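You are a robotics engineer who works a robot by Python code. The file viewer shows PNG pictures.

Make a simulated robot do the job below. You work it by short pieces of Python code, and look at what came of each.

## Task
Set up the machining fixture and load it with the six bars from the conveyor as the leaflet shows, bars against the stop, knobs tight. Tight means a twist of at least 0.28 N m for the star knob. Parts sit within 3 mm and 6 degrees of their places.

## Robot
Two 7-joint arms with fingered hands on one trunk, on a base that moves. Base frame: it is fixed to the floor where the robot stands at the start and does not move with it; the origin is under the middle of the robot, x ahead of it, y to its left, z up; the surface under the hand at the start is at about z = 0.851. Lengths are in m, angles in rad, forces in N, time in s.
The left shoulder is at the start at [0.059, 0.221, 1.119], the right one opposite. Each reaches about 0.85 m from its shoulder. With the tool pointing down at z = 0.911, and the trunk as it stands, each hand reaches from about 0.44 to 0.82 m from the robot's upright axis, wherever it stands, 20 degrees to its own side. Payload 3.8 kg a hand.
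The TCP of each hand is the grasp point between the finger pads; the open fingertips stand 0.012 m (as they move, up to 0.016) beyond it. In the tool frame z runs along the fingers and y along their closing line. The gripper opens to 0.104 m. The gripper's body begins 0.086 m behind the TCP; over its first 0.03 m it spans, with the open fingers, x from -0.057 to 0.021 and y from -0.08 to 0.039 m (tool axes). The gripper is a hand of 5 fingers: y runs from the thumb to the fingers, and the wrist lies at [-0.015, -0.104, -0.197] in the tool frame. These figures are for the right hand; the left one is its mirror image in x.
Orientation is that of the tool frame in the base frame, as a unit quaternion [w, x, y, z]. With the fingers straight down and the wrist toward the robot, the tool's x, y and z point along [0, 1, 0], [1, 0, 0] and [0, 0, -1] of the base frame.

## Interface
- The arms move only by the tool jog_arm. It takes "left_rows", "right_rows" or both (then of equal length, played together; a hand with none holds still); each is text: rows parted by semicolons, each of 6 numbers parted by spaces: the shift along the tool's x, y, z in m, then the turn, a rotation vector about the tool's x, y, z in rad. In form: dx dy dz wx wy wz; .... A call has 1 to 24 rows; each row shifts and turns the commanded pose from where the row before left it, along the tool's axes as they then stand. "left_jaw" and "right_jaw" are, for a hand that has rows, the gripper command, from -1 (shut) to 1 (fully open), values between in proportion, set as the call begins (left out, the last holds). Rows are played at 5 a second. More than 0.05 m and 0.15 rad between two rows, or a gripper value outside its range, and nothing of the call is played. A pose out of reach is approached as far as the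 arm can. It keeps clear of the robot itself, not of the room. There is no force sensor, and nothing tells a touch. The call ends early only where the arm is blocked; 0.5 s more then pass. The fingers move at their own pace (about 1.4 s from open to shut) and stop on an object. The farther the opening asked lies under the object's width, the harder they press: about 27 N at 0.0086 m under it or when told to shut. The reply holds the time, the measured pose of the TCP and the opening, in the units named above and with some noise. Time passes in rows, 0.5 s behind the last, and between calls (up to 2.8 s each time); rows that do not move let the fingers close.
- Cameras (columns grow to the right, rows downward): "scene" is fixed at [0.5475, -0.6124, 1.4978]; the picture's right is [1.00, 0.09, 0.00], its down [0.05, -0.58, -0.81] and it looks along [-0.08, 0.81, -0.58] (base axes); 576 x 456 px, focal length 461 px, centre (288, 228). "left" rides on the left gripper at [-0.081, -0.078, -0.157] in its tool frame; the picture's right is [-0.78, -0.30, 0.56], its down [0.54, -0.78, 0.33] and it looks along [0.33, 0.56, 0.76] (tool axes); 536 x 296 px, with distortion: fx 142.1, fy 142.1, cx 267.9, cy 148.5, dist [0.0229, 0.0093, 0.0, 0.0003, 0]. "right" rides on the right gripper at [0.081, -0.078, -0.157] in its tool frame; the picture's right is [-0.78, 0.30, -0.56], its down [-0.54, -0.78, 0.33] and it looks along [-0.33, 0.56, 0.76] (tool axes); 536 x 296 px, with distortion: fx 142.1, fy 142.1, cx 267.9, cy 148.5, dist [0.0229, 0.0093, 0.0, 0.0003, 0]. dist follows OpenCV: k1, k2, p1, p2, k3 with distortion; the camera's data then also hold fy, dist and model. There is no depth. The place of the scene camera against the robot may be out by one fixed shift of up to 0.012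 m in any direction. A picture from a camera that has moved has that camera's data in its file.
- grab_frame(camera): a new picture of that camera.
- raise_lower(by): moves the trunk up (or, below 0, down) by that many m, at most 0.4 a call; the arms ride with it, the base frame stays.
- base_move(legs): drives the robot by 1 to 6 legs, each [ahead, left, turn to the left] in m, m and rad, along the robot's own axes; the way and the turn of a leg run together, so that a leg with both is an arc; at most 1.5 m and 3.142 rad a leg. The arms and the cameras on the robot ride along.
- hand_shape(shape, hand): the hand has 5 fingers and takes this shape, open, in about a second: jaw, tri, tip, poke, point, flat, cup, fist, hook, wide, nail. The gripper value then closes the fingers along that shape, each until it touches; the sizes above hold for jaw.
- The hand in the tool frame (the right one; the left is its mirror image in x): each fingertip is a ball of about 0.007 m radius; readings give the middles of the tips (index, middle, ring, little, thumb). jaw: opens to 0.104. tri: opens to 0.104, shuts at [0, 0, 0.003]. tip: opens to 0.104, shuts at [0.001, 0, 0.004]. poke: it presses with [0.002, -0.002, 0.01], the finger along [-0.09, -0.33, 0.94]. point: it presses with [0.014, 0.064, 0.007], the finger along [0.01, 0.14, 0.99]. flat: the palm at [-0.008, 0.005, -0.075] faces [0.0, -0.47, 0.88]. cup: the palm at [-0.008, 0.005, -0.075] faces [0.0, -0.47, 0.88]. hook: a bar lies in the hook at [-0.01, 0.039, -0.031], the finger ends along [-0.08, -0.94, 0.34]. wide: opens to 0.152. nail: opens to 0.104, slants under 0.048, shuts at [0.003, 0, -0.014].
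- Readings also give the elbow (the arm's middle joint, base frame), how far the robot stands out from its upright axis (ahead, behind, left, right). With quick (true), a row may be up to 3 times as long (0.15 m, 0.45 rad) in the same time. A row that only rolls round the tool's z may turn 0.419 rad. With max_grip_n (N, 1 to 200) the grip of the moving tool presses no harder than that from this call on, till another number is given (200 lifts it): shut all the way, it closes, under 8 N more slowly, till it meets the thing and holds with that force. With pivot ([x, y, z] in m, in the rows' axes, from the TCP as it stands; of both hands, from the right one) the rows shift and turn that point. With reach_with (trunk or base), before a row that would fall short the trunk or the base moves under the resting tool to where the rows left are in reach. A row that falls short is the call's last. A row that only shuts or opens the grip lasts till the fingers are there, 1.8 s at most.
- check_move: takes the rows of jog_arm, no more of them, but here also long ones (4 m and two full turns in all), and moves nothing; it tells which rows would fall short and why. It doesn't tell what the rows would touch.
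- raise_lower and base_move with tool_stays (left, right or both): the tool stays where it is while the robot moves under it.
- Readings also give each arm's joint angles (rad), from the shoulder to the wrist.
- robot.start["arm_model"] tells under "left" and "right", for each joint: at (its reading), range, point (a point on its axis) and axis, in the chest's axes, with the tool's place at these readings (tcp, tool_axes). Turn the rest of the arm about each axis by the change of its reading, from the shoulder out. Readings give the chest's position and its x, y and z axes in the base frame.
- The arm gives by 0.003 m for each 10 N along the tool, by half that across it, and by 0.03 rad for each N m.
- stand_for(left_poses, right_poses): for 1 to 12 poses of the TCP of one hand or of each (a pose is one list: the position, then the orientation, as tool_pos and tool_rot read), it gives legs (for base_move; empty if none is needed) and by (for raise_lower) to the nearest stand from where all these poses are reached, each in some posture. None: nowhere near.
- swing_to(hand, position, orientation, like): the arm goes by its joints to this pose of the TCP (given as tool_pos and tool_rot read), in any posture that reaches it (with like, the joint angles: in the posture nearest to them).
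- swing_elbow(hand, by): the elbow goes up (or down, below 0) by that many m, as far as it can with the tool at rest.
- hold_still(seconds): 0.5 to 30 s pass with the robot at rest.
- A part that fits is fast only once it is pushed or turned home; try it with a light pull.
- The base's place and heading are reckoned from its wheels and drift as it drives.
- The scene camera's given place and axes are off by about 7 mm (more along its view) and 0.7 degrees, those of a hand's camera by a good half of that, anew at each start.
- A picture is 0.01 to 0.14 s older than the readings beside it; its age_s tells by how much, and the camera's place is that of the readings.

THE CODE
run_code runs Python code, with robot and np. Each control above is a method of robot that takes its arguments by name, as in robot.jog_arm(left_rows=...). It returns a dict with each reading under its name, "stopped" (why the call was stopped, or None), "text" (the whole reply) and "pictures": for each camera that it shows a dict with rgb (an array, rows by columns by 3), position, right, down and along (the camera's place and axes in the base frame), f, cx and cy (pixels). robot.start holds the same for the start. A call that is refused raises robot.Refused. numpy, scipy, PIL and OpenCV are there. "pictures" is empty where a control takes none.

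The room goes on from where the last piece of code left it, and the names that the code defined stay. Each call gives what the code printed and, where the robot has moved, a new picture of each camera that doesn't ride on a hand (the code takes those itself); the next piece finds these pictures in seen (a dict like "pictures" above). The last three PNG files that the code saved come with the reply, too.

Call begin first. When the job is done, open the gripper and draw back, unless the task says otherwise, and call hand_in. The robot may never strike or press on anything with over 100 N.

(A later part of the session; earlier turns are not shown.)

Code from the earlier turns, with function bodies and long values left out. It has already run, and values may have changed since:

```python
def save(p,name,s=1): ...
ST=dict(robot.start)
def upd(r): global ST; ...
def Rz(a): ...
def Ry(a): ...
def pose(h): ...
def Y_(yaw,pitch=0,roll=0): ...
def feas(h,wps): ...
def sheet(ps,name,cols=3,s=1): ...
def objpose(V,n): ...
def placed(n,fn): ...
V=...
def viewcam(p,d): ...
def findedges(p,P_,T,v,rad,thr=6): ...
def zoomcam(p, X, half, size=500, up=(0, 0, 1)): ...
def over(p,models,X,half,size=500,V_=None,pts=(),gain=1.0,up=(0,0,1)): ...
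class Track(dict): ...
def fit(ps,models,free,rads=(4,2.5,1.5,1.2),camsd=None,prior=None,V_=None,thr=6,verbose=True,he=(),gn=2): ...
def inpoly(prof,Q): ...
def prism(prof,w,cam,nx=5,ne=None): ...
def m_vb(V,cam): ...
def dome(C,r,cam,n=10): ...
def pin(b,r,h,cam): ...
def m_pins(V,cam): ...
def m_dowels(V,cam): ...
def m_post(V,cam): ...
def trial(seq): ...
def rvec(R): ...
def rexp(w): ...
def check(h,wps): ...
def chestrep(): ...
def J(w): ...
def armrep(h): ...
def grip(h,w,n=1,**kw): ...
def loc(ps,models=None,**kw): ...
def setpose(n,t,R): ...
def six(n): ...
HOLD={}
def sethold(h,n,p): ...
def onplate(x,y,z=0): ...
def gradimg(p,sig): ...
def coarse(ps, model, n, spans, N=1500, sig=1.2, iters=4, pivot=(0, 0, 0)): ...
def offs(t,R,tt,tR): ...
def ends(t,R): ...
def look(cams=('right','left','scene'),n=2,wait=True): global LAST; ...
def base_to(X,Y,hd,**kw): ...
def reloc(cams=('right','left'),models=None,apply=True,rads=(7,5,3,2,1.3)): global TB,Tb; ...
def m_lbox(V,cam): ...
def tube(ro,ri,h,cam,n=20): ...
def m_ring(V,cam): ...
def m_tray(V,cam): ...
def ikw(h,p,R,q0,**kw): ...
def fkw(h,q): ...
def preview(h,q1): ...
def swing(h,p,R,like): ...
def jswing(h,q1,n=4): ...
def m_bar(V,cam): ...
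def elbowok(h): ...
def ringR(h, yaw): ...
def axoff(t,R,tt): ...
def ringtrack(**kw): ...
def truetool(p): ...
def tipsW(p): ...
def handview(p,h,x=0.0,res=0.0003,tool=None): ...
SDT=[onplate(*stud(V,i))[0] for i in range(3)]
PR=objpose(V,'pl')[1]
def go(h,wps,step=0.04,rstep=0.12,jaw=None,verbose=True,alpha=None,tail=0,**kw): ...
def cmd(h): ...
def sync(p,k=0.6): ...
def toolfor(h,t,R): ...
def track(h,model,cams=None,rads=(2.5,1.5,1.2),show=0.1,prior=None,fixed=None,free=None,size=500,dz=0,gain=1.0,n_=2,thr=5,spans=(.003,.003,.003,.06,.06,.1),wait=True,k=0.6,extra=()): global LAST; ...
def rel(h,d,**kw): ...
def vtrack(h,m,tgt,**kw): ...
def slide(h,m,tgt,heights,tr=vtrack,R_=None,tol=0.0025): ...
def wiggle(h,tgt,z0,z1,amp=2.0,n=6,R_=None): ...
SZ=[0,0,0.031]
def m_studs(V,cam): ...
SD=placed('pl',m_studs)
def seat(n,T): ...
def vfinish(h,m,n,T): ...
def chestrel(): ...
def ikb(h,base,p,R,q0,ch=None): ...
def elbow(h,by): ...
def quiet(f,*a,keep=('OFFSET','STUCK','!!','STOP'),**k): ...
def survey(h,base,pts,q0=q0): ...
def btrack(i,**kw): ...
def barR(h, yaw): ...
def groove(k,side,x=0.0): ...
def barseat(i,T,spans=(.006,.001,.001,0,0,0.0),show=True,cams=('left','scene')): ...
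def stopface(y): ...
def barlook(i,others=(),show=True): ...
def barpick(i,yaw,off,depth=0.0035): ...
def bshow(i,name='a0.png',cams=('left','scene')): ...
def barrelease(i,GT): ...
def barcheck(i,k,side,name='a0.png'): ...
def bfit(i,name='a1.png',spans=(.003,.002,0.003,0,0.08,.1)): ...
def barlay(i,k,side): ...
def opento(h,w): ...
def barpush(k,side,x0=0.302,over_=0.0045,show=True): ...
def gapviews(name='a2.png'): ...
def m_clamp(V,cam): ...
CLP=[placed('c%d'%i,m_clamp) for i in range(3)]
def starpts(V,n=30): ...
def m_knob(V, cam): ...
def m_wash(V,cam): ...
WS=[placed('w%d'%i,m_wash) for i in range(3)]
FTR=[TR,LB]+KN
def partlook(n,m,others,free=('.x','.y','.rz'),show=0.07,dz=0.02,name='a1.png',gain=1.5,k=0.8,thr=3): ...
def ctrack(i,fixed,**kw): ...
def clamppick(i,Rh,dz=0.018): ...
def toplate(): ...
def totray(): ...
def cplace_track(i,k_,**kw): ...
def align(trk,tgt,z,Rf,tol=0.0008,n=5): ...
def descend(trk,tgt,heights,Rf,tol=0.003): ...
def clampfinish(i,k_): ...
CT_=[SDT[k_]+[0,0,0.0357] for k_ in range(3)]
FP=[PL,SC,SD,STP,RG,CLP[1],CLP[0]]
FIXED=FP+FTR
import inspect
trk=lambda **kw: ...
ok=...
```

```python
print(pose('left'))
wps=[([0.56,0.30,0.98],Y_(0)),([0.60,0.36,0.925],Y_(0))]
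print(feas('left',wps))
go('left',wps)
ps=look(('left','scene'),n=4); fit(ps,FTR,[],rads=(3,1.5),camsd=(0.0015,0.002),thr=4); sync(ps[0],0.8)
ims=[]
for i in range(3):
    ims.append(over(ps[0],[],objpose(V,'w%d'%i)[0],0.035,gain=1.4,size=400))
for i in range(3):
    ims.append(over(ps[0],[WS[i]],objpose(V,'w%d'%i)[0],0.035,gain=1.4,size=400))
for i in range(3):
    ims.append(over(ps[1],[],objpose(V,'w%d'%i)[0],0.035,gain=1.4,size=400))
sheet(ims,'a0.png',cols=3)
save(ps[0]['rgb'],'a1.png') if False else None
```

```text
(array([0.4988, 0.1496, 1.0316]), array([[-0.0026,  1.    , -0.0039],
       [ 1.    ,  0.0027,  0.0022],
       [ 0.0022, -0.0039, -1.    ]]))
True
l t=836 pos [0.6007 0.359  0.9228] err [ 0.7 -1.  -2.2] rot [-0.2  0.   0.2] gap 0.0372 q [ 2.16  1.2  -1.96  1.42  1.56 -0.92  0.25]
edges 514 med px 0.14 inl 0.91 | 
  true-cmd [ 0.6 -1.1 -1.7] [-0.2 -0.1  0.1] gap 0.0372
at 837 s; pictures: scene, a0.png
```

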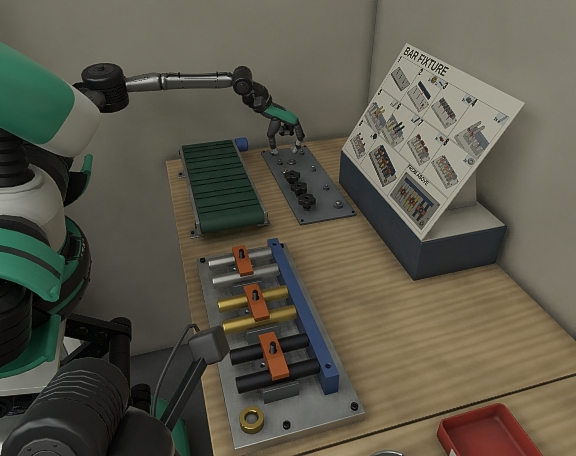

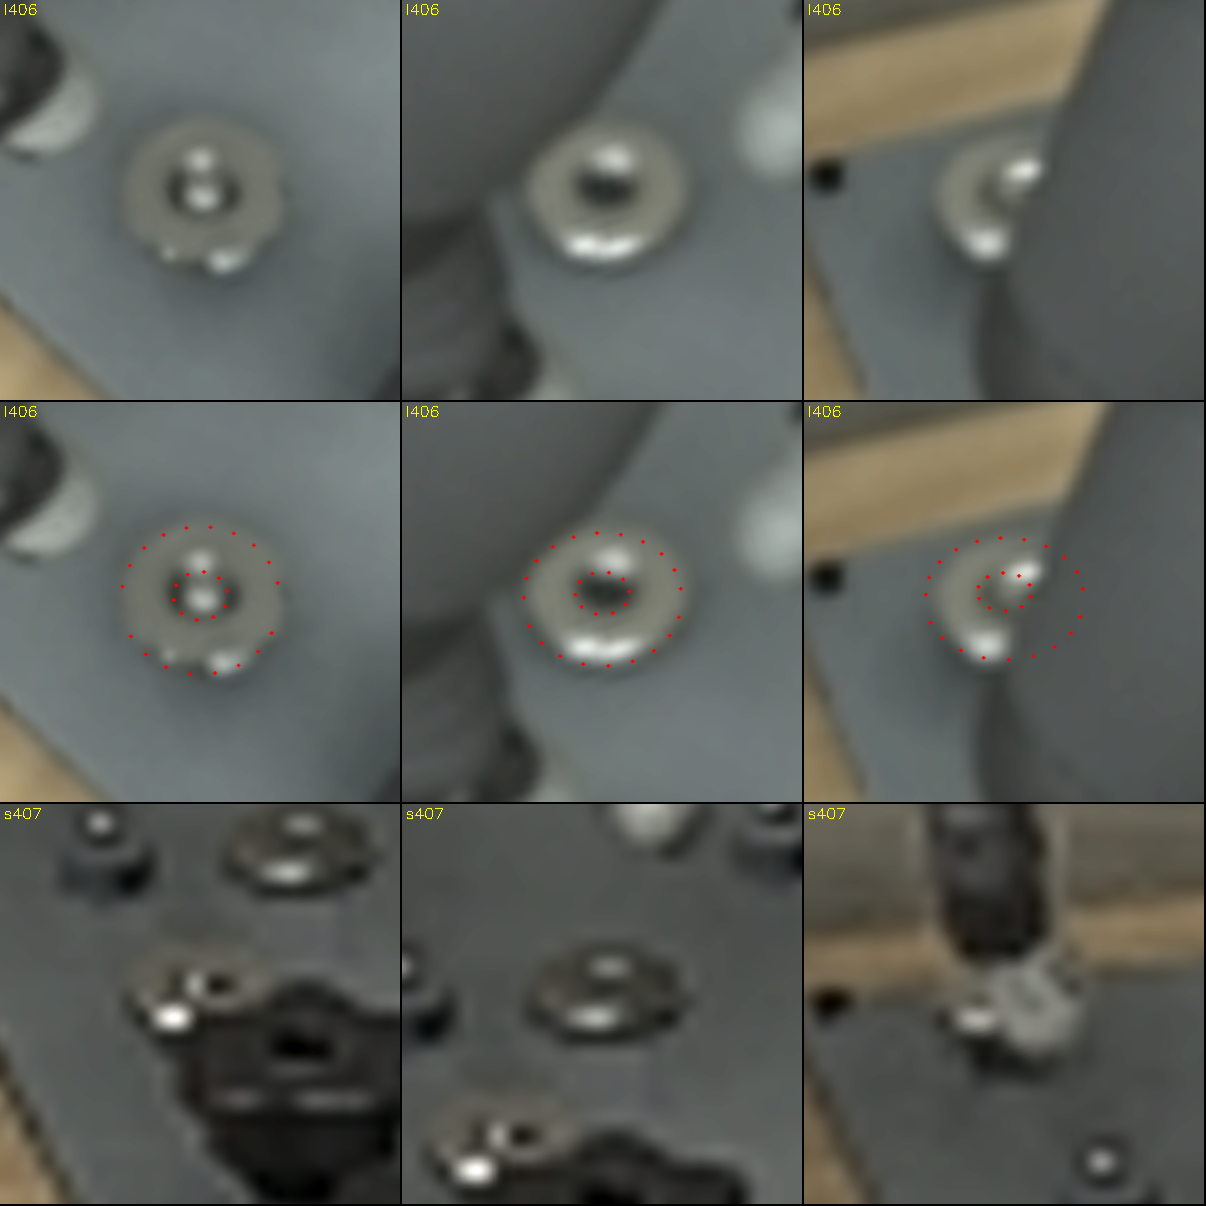

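```python
PSW=[ps[0]]
for pos,Rh in(([0.64,0.31,0.93],Y_(-35)),([0.61,0.345,0.895],Y_(0,2.5))):
    wps=[(np.array(pos),Rh)]
    assert feas('left',wps)
    go('left',wps,step=0.02)
    p=look(('left',),n=4)[0]; fit([p],FTR,[],rads=(3,1.5),camsd=(0.0015,0.002),thr=4); sync(p,0.8); PSW.append(p)
V['wh']=0.004; V['w0.z']=0.857; V['w1.z']=0.849; V['w2.z']=0.857
fit(PSW+[ps[1]],FTR+WS[:2],['w0.x','w0.y','w0.z','w1.x','w1.y','w1.z','wo','wi','wh'],rads=(2,1.5,1.2),camsd=(0.0015,0.002),thr=3)
ims=[over(p,m,objpose(V,'w0')[0],0.03,gain=1.4,size=400) for m in([],[WS[0]]) for p in PSW]
sheet(ims,'a0.png',cols=3)
```

```text
l t=839 pos [0.6405 0.3109 0.9331] err [0.5 0.9 3.1] rot [ 0.2  0.2 -0.1] gap 0.0372 q [ 1.98  0.95 -1.78  0.99  2.07 -1.07 -0.67]
edges 221 med px 0.13 inl 0.91 | 
  true-cmd [0.1 1.5 1.7] [ 0.   0.1 -0. ] gap 0.0372
l t=842 pos [0.6122 0.345  0.8952] err [2.2 0.  0.2] rot [-0.1 -0.5 -0.3] gap 0.0372 q [ 2.15  1.19 -2.05  1.46  1.51 -0.78  0.33]
edges 201 med px 0.15 inl 0.86 | 
  true-cmd [ 1.2 -0.1  0.3] [-0.1 -0.3 -0.2] gap 0.0372
edges 1096 med px 0.14 inl 0.88 | w0.x=600.4(0.3) w0.y=353.7(0.3) w0.z=859.3(0.7) w1.x=637.6(0.4) w1.y=415.3(0.5) w1.z=847.8(0.8) wo=13.6(0.2) wi=4.3(0.1) wh=2.6(0.6)
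at 842 s; pictures: scene, a0.png
```

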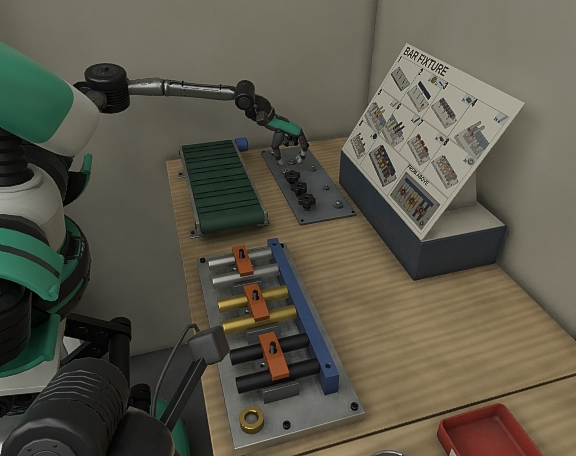

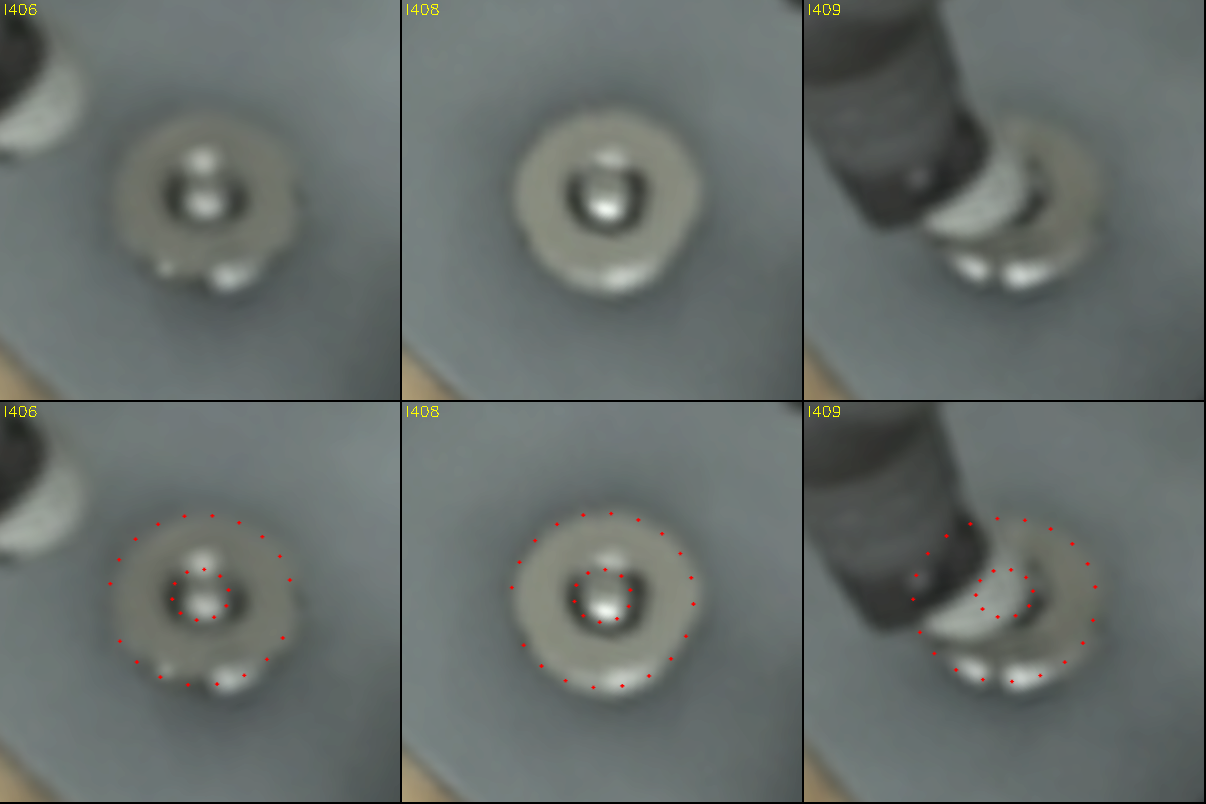

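```python
def washer_fn(V,cam,inner=True):
    out=[]
    r=V['wh']/2
    for Rm,sg,n_ in(((V['wo']-r,1,28),(V['wi']+r,-1,12)) if inner else ((V['wo']-r,1,28),)):
        th=np.arange(n_)*2*np.pi/n_; e=np.c_[np.cos(th),np.sin(th),0*th]; T=np.c_[-np.sin(th),np.cos(th),0*th]
        c=Rm*e+[0,0,r]; d=c-cam; n=np.cross(d,T); n/=np.linalg.norm(n,axis=1)[:,None]; n*=np.sign((n*e).sum(1))[:,None]*sg
        out.append((c+r*n,T,np.ones(n_,bool)))
    return tuple(np.concatenate(x) for x in zip(*out))
WS=[placed(washer_fn,'w%d'%i) if inspect.getfullargspec(placed).args[0]!='n' else placed('w%d'%i,washer_fn) for i in range(3)]
WO=[placed(lambda V,cam: washer_fn(V,cam,False),'w%d'%i) if inspect.getfullargspec(placed).args[0]!='n' else placed('w%d'%i,lambda V,cam: washer_fn(V,cam,False)) for i in range(3)]
V['wh']=0.004; V['w0.z']=0.857; V['w1.z']=0.849; V['wo']=0.014; V['wi']=0.006
fit(PSW[:2]+[ps[1]],FTR+WO[:2],['w0.x','w0.y','w0.z','w1.x','w1.y','w1.z','wo'],rads=(2,1.5,1.2),camsd=(0.0015,0.002),thr=3)
ims=[over(p,[WS[i]],objpose(V,'w%d'%i)[0],0.03,gain=1.4,size=400) for i in(0,1) for p in PSW[:2]+[ps[1]]]
sheet(ims,'a0.png',cols=3)
```

```text
edges 867 med px 0.13 inl 0.91 | w0.x=600.2(0.3) w0.y=352.5(0.3) w0.z=859.7(0.6) w1.x=637.0(0.5) w1.y=414.4(0.6) w1.z=849.4(0.8) wo=13.6(0.1)
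at 842 s; pictures: a0.png
```

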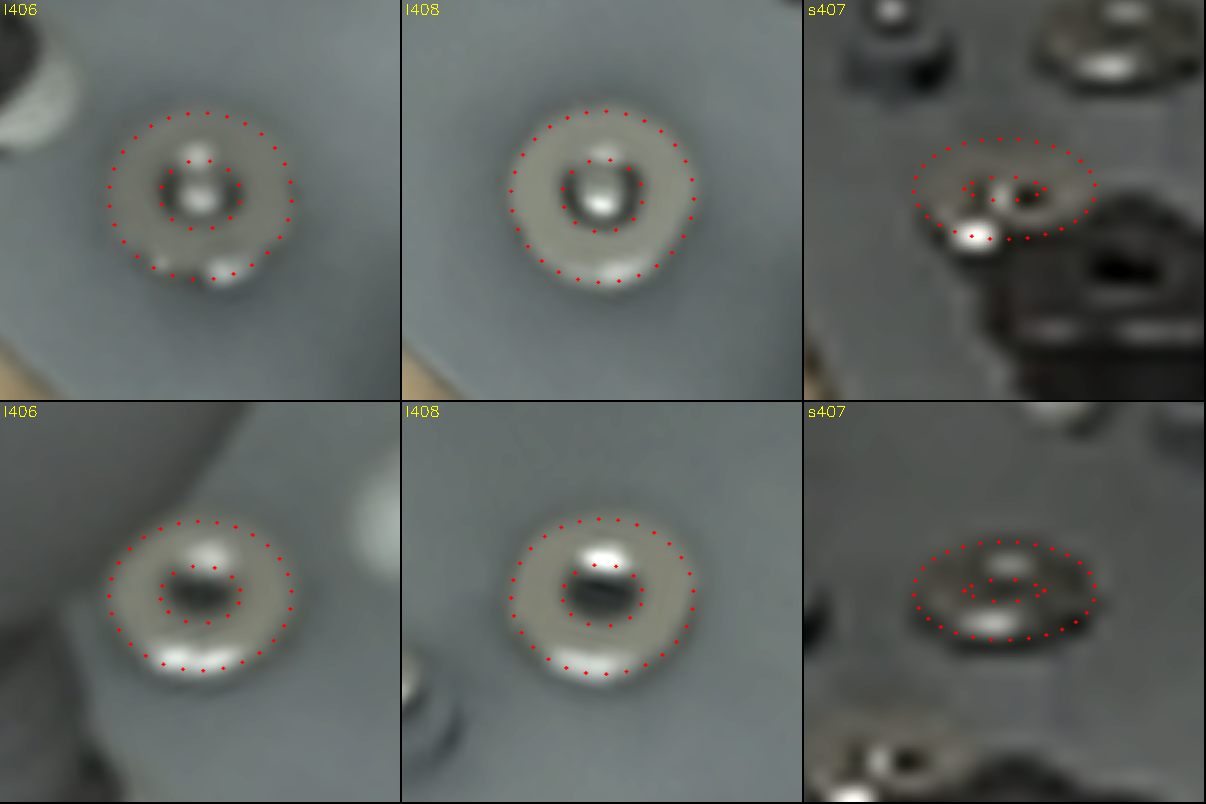

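```python
V['wh']=0.005
for i in range(3): V['w%d.z'%i]-=0.0005
def wcen(i): t,R=objpose(V,'w%d'%i); return t+R@[0,0,V['wh']/2]
opento('left',0.040); print(np.array(ST['left_fingertips']).round(4))
Rh=Y_(0,2.5); c=wcen(0); print(c)
G=c-Rh@[0,0,0.0038]
go('left',(G+[0,0,0.018],Rh),step=0.01)
p=look(('left',),n=3)[0]; fit([p],FTR,[],rads=(3,1.5),camsd=(0.0015,0.002),thr=4); sync(p,0.8)
go('left',(G+[0,0,-0.0003],Rh),step=0.005)
ps=look(('left','scene'),n=3); fit(ps,FTR,[],rads=(3,1.5),camsd=(0.0015,0.002),thr=4); sync(ps[0],0.5)
print((tipsW(ps[0])-c).round(4))
sheet([over(p,[WS[0]],c,0.05,pts=tipsW(ps[0]),gain=1.4) for p in ps],'a0.png',cols=2)
```

```text
[[-0.0086  0.027   0.0037]
 [ 0.0094  0.0271  0.0027]
 [ 0.0246 -0.007  -0.0553]
 [ 0.0373 -0.0072 -0.0622]
 [ 0.     -0.0283  0.0028]]
[0.6002 0.3525 0.8617]
l t=844 pos [0.5991 0.3517 0.8822] err [-0.9 -0.7 -1.3] rot [0.1 0.1 0.2] gap 0.0407 q [ 2.14  1.23 -2.05  1.49  1.48 -0.77  0.34]
edges 193 med px 0.16 inl 0.84 | 
  true-cmd [-0.4 -0.5 -0.2] [0.1 0.2 0.3] gap 0.0407
l t=845 pos [0.6007 0.3525 0.8651] err [ 0.6  0.  -0.1] rot [ 0.1  0.1 -0.3] gap 0.0407 q [ 2.09  1.22 -2.05  1.48  1.48 -0.73  0.33]
edges 490 med px 0.15 inl 0.90 | 
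  true-cmd [ 0.8  0.8 -0. ] [ 0.   0.2 -0.2] gap 0.0407
[[ 0.0277 -0.0079  0.0009]
 [ 0.027   0.01    0.0001]
 [-0.0085  0.0254  0.0584]
 [-0.009   0.0381  0.0653]
 [-0.0275  0.0009 -0.0005]]
at 846 s; pictures: scene, a0.png
```

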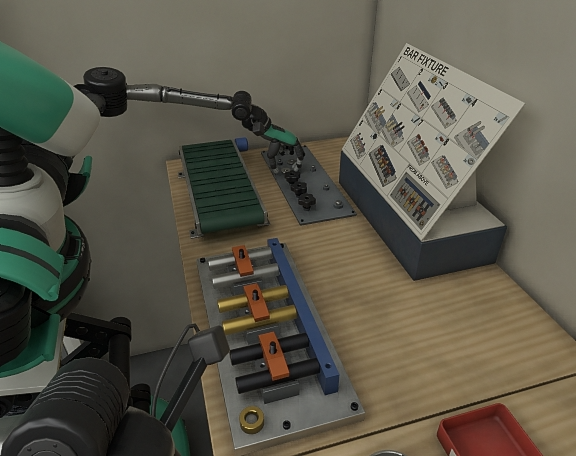

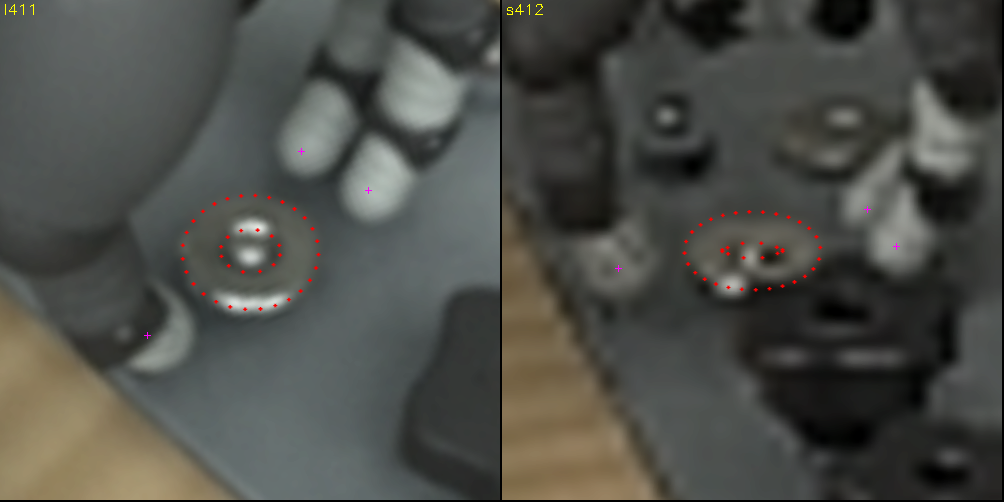

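```python
go('left',(G+[0,0,-0.0008],Rh),step=0.005,alpha=0)
grip('left',0.008,max_grip_n=7); grip('left',0.008,n=3)
t,R=cmd('left'); HOLD['left']=('w0',R.T@(objpose(V,'w0')[0]-t),R.T)
ps=look(('left','scene'),n=3); fit(ps,FTR,[],rads=(3,1.5),camsd=(0.0015,0.002),thr=4)
ims=[over(p,[WS[0]],c,0.04,pts=tipsW(ps[0]),gain=1.4) for p in ps]
rel('left',[0,0,0.02],step=0.004); print(ST['left_fingertips'])
ps=look(('left','scene'),n=3); fit(ps,FTR,[],rads=(3,1.5),camsd=(0.0015,0.002),thr=4)
t,R=truetool(ps[0]); setpose('w0',t+R@HOLD['left'][1],R@HOLD['left'][2])
ims+=[over(p,[WS[0]],wcen(0),0.04,pts=tipsW(ps[0]),gain=1.4) for p in ps]
sheet(ims,'a0.png',cols=2)
```

```text
l t=846 pos [0.5991 0.3538 0.8643] err [-0.9  1.4 -0.5] rot [ 0.2  0.2 -0.3] gap 0.0407 q [ 2.1   1.22 -2.05  1.48  1.48 -0.73  0.33]
 grip 0.0242 [[-0.0091, 0.018, 0.0033], [0.0086, 0.0175, 0.0038], [0.0254, -0.007, -0.0616], [0.0357, -0.0063, -0.067], [-0.0004, -0.0191, 0.0033]]
 grip 0.0225 [[-0.0088, 0.017, 0.0033], [0.0086, 0.0175, 0.0038], [0.025, -0.0054, -0.0641], [0.0356, -0.0061, -0.0692], [-0.0004, -0.0191, 0.0033]]
edges 491 med px 0.15 inl 0.90 | 
l t=850 pos [0.5986 0.3531 0.8827] err [-1.4  0.6 -2.1] rot [ 0.2  0.2 -0.3] gap 0.0222 q [ 2.12  1.23 -2.03  1.49  1.49 -0.78  0.32]
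[[-0.0088, 0.017, 0.0033], [0.0086, 0.0175, 0.0038], [0.025, -0.0054, -0.0641], [0.0356, -0.0061, -0.0692], [-0.0004, -0.0191, 0.0033]]
edges 501 med px 0.14 inl 0.91 |
at 851 s; pictures: scene, a0.png
```

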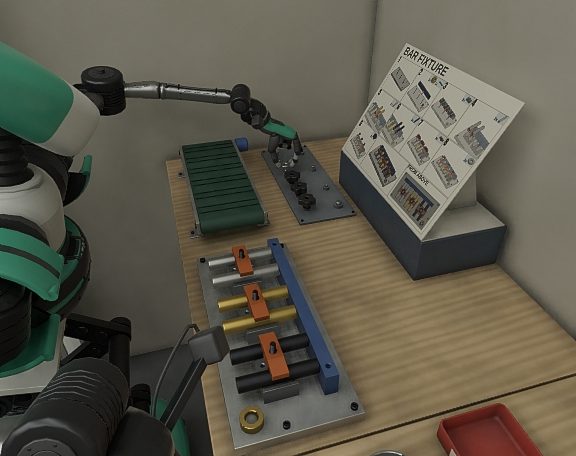

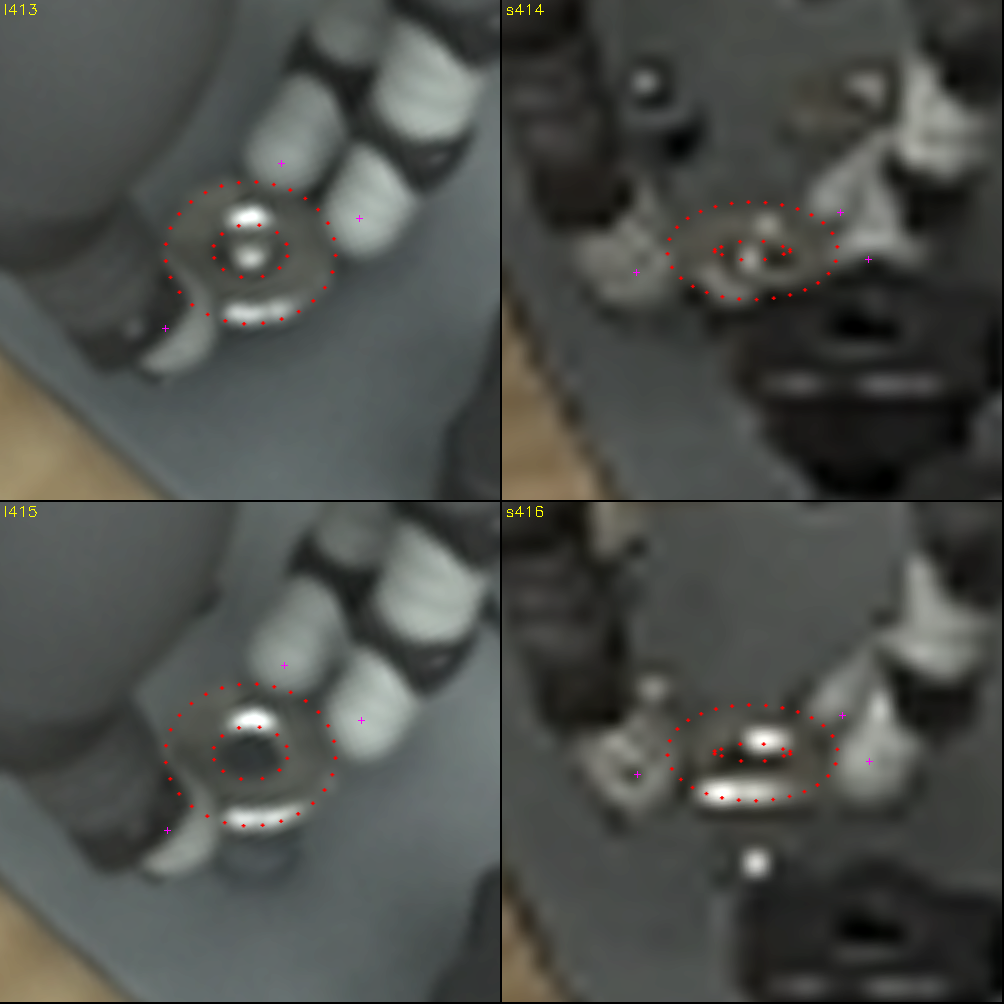

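```python
print(HOLD['left'])
quiet(toplate)
ZC=0.921
WT=[np.array([SDT[k][0],SDT[k][1],ZC]) for k in range(3)]
print(SDT, [objpose(V,'c%d'%i)[0] for i in(2,0,1)], {k:round(V[k],4) for k in V if k[0]=='c' and '.' not in k or k[0]=='s'})
Rw=ringR('left',0)
go('left',[toolfor('left',WT[2]+[0,0,0.06],Rw),toolfor('left',WT[2]+[0,0,0.028],Rw)],step=0.03)
ps=look(('left','scene'),n=3); fit(ps,FP,[],rads=(3,1.5),camsd=(0.0015,0.002),thr=4); sync(ps[0],0.7)
t,R=truetool(ps[0]); setpose('w0',t+R@HOLD['left'][1],R@HOLD['left'][2]); axoff(*objpose(V,'w0'),WT[2])
sheet([over(p,[WS[0],SD],wcen(0)-[0,0,0.008],0.045,pts=tipsW(ps[0]),gain=1.4) for p in ps],'a0.png',cols=2)
```

```text
('w0', array([ 0.    , -0.0001,  0.0055]), array([[ 0.    ,  1.    ,  0.    ],
       [ 0.999 ,  0.    ,  0.0436],
       [ 0.0436,  0.    , -0.999 ]]))

[array([ 0.3898, -0.0676,  0.8628]), array([ 0.3894, -0.1877,  0.8628]), array([ 0.389 , -0.3077,  0.8628])] [array([ 0.3906, -0.067 ,  0.8981]), array([ 0.3901, -0.1865,  0.8981]), array([ 0.3889, -0.3078,  0.8987])] {'scx': np.float64(0.087), 'scy': np.float64(0.2069), 'scm': np.float64(-0.0197), 'sch': np.float64(0.0044), 'scr': np.float64(0.0057), 'sx': np.float64(-0.0148), 'sy': np.float64(0.0052), 'sp': np.float64(0.12), 'sh': np.float64(0.0757), 'sr': np.float64(0.0047), 'st.x': np.float64(0.4663), 'st.y': np.float64(-0.1873), 'st.z': np.float64(0.8625), 'st.rz': np.float64(-0.0023), 'stw': np.float64(0.022), 'stl': np.float64(0.3592), 'sth': np.float64(0.0434), 'stp': np.float64(0.3186), 'sthr': np.float64(0.0041), 'st.rx': np.float64(0.0015), 'st.ry': np.float64(-0.0006), 'cl': np.float64(0.084), 'cyb': np.float64(0.0127), 'chb': np.float64(0.0104), 'che': np.float64(0.0177), 'cyt': np.float64(0.0124), 'cH': np.float64(0.0225), 'cw': np.float64(0.0263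), 'chr': np.float64(0.0053)}
l t=861 pos [ 0.389  -0.3087  0.9549] err [ 0.3 -1.   0.4] rot [ 0.   0.  -0.1] gap 0.0088 q [ 2.37  0.65 -1.93  2.16  1.25 -1.27  1.57]
edges 722 med px 0.17 inl 0.76 | 
  true-cmd [-1.  -1.1  0.2] [ 0.1  0.  -0.1] gap 0.0088
OFFSET mm [-0.9 -1.5 28.4] tilt [ 0.  -0.1]
at 861 s; pictures: scene, a0.png
```

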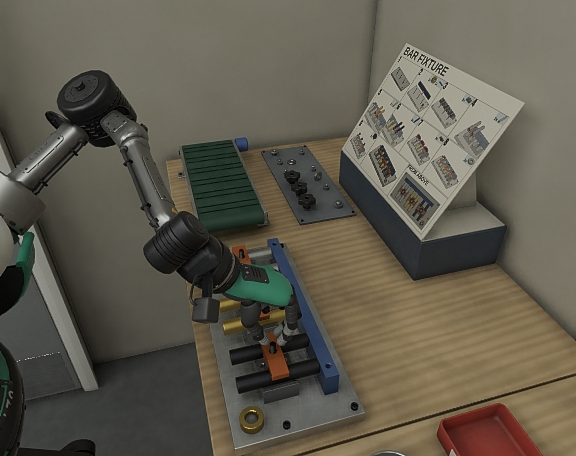

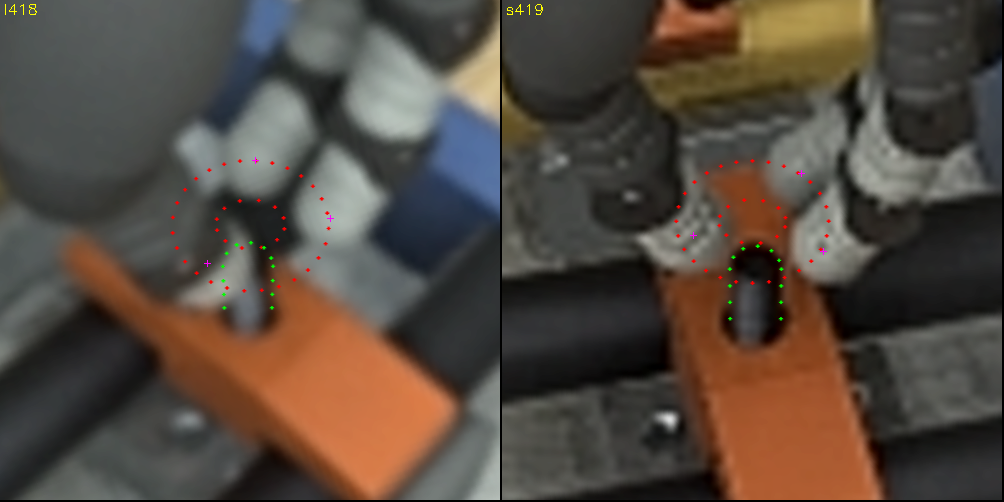

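```python
rel('left',[0,0,0.06],step=0.02)
p=look(('scene',),n=4)[0]
from PIL import Image
im=np.clip(p['rgb'],0,255).astype(np.uint8)
Image.fromarray(im[130:260,150:380]).resize((230*5,130*5),Image.BICUBIC).save('a0.png')
Image.fromarray(im[220:456,150:420]).resize((270*4,236*4),Image.BICUBIC).save('a1.png')
```

```text
l t=862 pos [ 0.3892 -0.3084  1.0156] err [1.  0.5 0.8] rot [-0. -0. -0.] gap 0.0088 q [ 2.44  0.66 -1.85  2.1   1.4  -1.33  1.46]
at 863 s; pictures: scene, a0.png, a1.png
```

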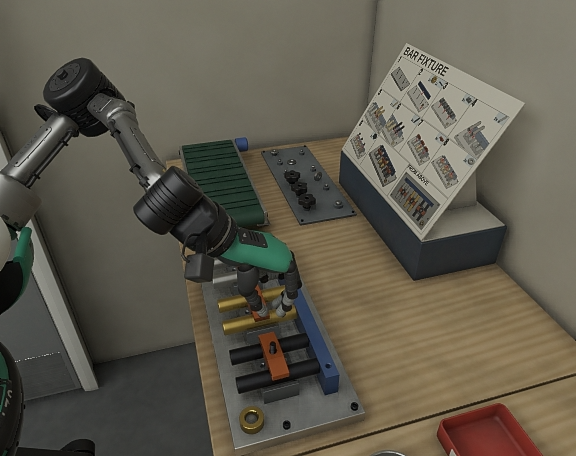

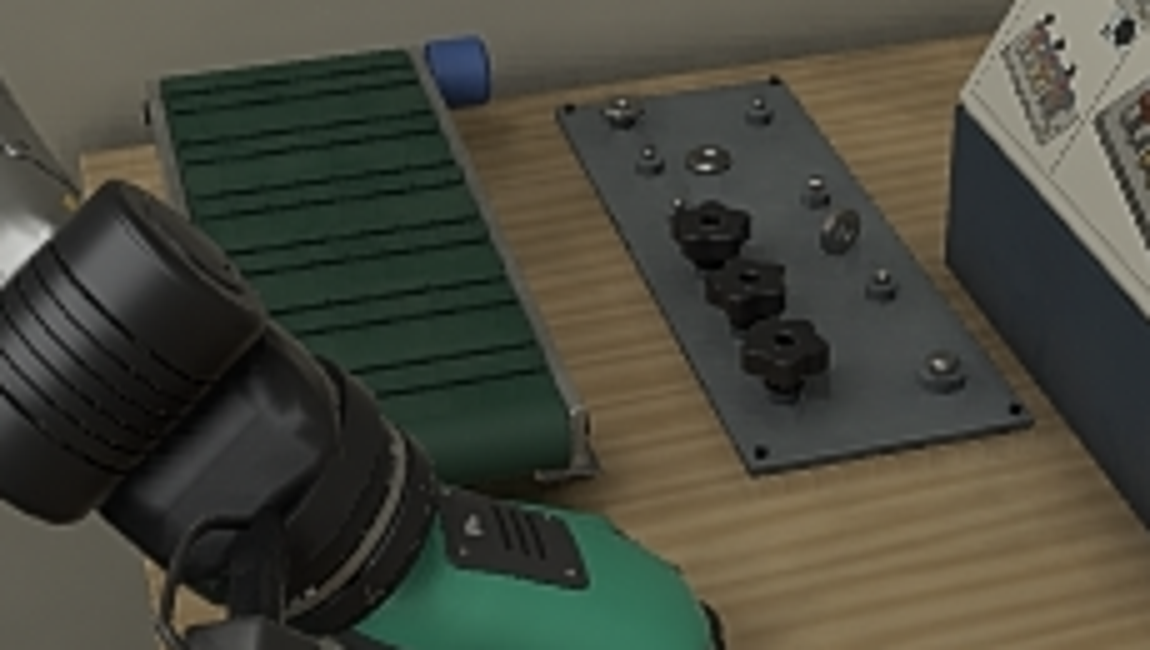

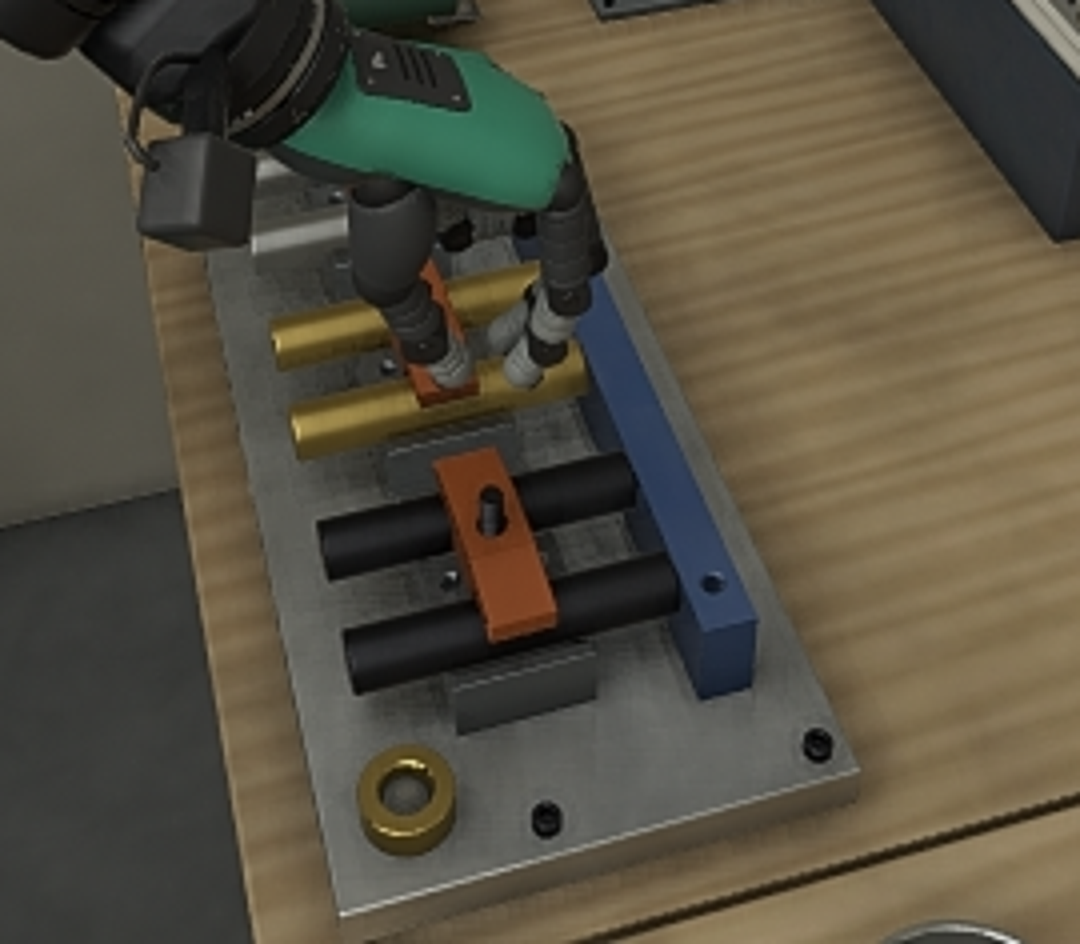

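```python
HOLD.pop('left',None)
opento('left',0.04)
quiet(totray)
wps=[([0.58,0.25,0.99],Y_(0)),([0.67,0.29,0.935],Y_(0))]
assert feas('left',wps)
go('left',wps)
ps=look(('left','scene'),n=4); fit(ps,FTR,[],rads=(3,1.5),camsd=(0.0015,0.002),thr=4); sync(ps[0],0.8)
sheet([over(p,[],np.array([0.68,0.31,0.86]),0.07,gain=1.4,size=600) for p in ps],'a0.png',cols=2)
```

```text
l t=871 pos [0.6709 0.2907 0.9352] err [0.9 0.7 0.2] rot [ 0.2 -0.  -0.1] gap 0.0392 q [ 2.09  0.87 -1.91  1.16  1.6  -0.92  0.32]
edges 527 med px 0.16 inl 0.86 | 
  true-cmd [ 1.1 -0.8 -0.2] [-0.  -0.2  0.1] gap 0.0392
at 872 s; pictures: scene, a0.png
```

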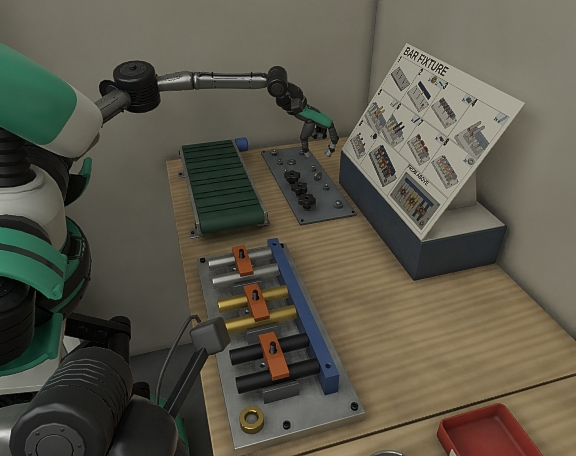

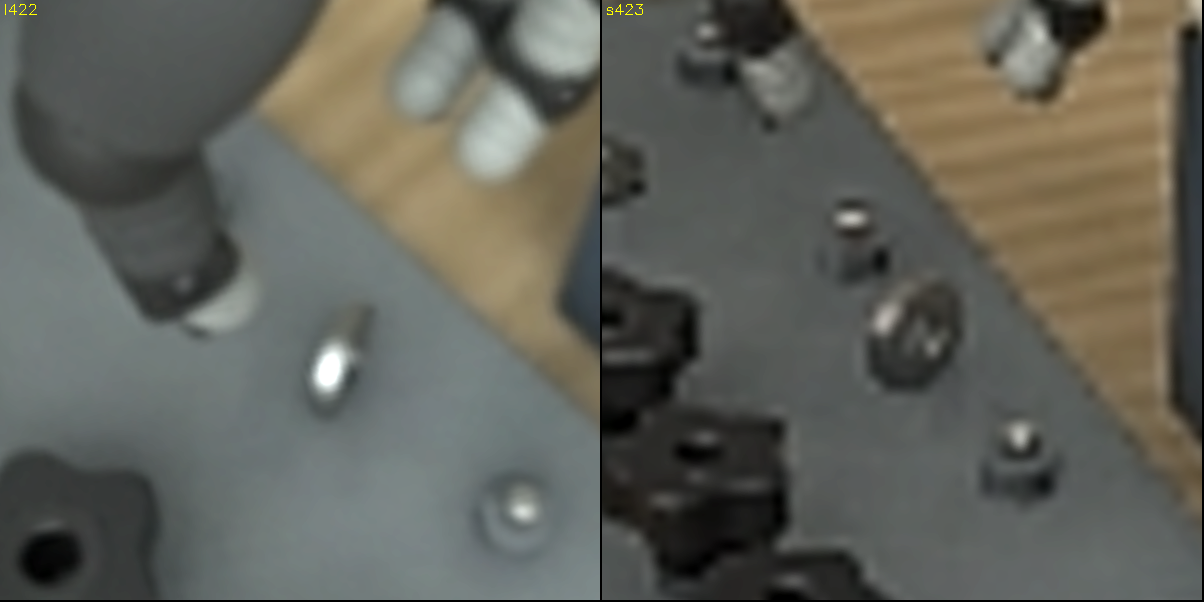

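```python
PSW=list(ps)
for pos,Rh in(([0.66,0.34,0.93],Y_(40)),([0.70,0.33,0.955],Y_(-30))):
    wps=[(np.array(pos),Rh)]
    if not feas('left',wps): print('infeasible',pos); continue
    go('left',wps,step=0.02)
    p=look(('left',),n=4)[0]; fit([p],FTR,[],rads=(3,1.5),camsd=(0.0015,0.002),thr=4); sync(p,0.8); PSW.append(p)
def standpose(n,c,az):
    R=Rz(az)@Ry(90); setpose(n,np.array(c)-R@[0,0,V['wh']/2],R)
best=None
for az in(-70,-55,-40):
    standpose('w0',[0.688,0.297,0.863],az)
    b,sc=coarse(PSW,WO[0],'w0',(0.015,0.02,0.002,0.02,0.02,0.3),N=3000,pivot=(0,0,V['wh']/2))
    print(az,sc,wcen(0),objpose(V,'w0')[1][:,2])
    if best is None or sc>best[0]: best=(sc,objpose(V,'w0'))
setpose('w0',*best[1])
sheet([over(p,m,wcen(0),0.03,gain=1.4,size=350) for m in([],[WS[0]]) for p in PSW],'a0.png',cols=len(PSW))
```

```text
l t=874 pos [0.6587 0.3405 0.9299] err [-1.3  0.5 -0.1] rot [0.  0.3 0.3] gap 0.0392 q [ 2.17  0.81 -2.07  1.18  1.32 -1.15  1.14]
edges 108 med px 0.31 inl 0.58 | 
  true-cmd [-1.3 -0.9  0.1] [-0.1  0.3  0.2] gap 0.0392
   NOT OK: left hand would fall short: row 3 (row 3: the arm is stretched; short by 0.003 m and 0.052 rad; the last pose is in reach with the trunk moved by -0.05 m; with reach_with the robot looks for a place from which the rows are in reach)
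left fingertips at the last
infeasible [0.7, 0.33, 0.955]
code117:11: UserWarning: Gimbal lock detected. Setting third angle to zero since it is not possible to uniquely determine all angles.
  standpose('w0',[0.688,0.297,0.863],az)
-70 0.5276845609234639 [0.6772 0.293  0.8608] [ 0.1923 -0.9813  0.0073]
-55 0.5321131996837509 [0.6778 0.2933 0.8605] [ 0.1925 -0.9813  0.0043]
-40 0.45014411922644026 [0.6784 0.2875 0.8618] [ 0.5857 -0.8103 -0.0186]
at 874 s; pictures: scene, a0.png
```

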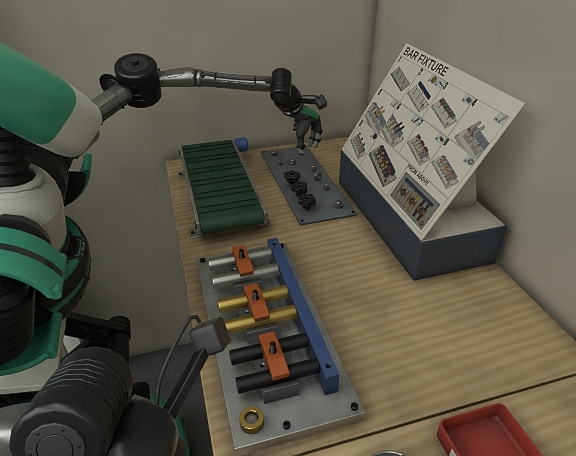

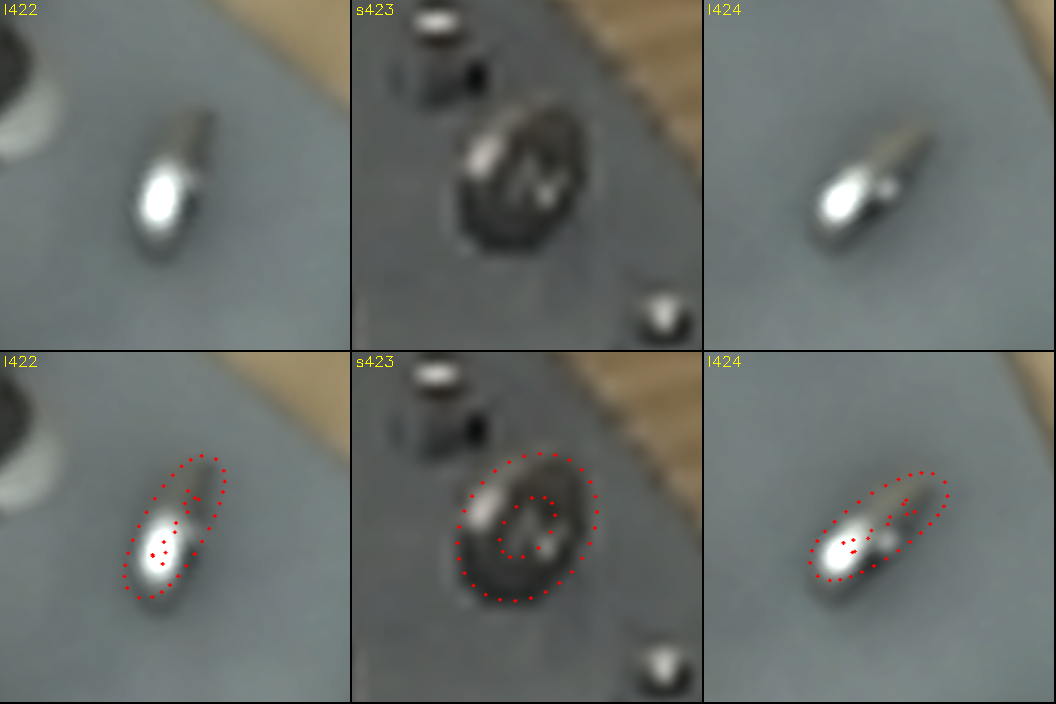

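```python
go('left',([0.66,0.30,0.94],Y_(0)),step=0.02)
upd(robot.hand_shape(shape='nail',hand='left'))
ims=[]
for w in(0.048,0.038,0.028,0.018,0.006):
    grip('left',w,n=3,max_grip_n=5)
    ps=look(('left','scene'),n=3); t,R=truetool(ps[0])
    if w in(0.038,0.028,0.006):
        ims+= [over(p,[],t+R@[0,0,-0.02],0.05,pts=tipsW(ps[0]),gain=1.5,size=450) for p in ps]
sheet([ims[i] for i in(0,2,4,1,3,5)],'a0.png',cols=3)
```

```text
l t=876 pos [0.6578 0.301  0.9389] err [-2.2  1.  -1.1] rot [ 0.1 -0.2 -0.2] gap 0.0392 q [ 2.1   0.92 -1.92  1.22  1.59 -0.93  0.31]
 grip 0.0484 [[0.0001, 0.0318, -0.0141], [0.0095, -0.0031, -0.0478], [0.0246, -0.0074, -0.0548], [0.0361, -0.0084, -0.0614], [-0.001, -0.0315, -0.0142]]
 grip 0.0383 [[-0.0017, 0.0264, -0.0143], [0.0095, -0.0031, -0.0478], [0.0246, -0.0074, -0.0548], [0.0366, -0.0079, -0.0617], [-0.0014, -0.0266, -0.015]]
 grip 0.0288 [[-0.0011, 0.0211, -0.0138], [0.0095, -0.0031, -0.0478], [0.0246, -0.0074, -0.0548], [0.0366, -0.0079, -0.0617], [-0.0011, -0.0222, -0.0147]]
 grip 0.0177 [[-0.0034, 0.0159, -0.0133], [0.0095, -0.0031, -0.0478], [0.0246, -0.0074, -0.0548], [0.0366, -0.0079, -0.0617], [-0.0025, -0.0169, -0.015]]
 grip 0.0074 [[-0.0042, 0.0094, -0.0137], [0.0095, -0.0031, -0.0478], [0.0246, -0.0074, -0.0548], [0.0365, -0.0072, -0.0614], [-0.0033, -0.0116, -0.0161]]
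at 887 s; pictures: scene, a0.png
```

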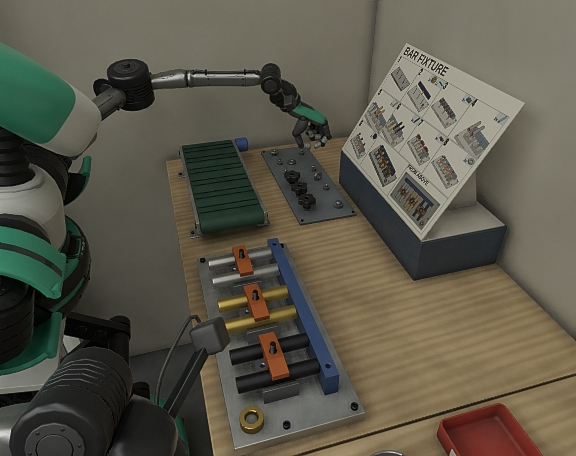

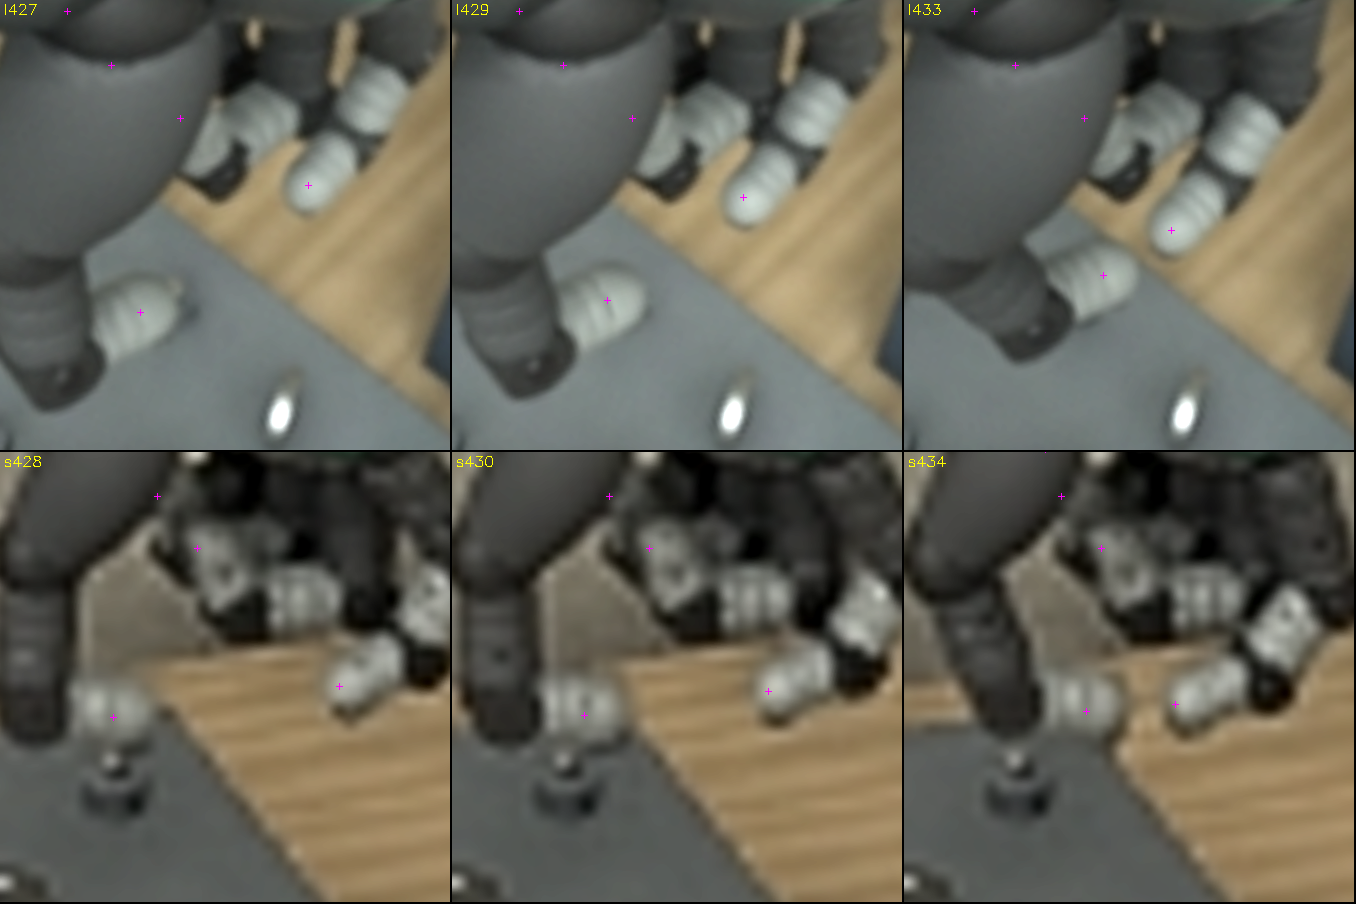

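```python
def stand_m(V,cam):
    R=Rz(np.degrees(V['ws.rz']))@Ry(90); t=np.array([V['ws.x'],V['ws.y'],V['ws.z']])-R@[0,0,V['wh']/2]
    P_,T,v=washer_fn(V,R.T@(cam-t),False); return P_@R.T+t,T@R.T,v
V.update({'ws.x':0.6765,'ws.y':0.2915,'ws.z':0.8625,'ws.rz':np.radians(-68)})
p=look(('left',),n=4)[0]; fit([p],FTR,[],rads=(3,1.5),camsd=(0.0015,0.002),thr=4); sync(p,0.8)
PS2=PSW[:2]+[p]
fit(PS2,FTR+[stand_m],['ws.x','ws.y','ws.rz','ws.z'],rads=(2,1.5,1.2),camsd=(0.0015,0.002),thr=2.5)
sheet([over(p,m,np.array([V['ws.x'],V['ws.y'],V['ws.z']]),0.03,gain=1.4,size=350) for m in([],[stand_m]) for p in PS2],'a0.png',cols=len(PS2))
```

```text
edges 225 med px 0.15 inl 0.84 | 
  true-cmd [-1.1  1.2 -0.6] [ 0.  -0.2 -0.2] gap 0.0074
edges 814 med px 0.14 inl 0.89 | ws.x=676.3(0.4) ws.y=290.7(0.4) ws.rz=-68.1(1.3) ws.z=861.0(0.5)
at 888 s; pictures: scene, a0.png
```

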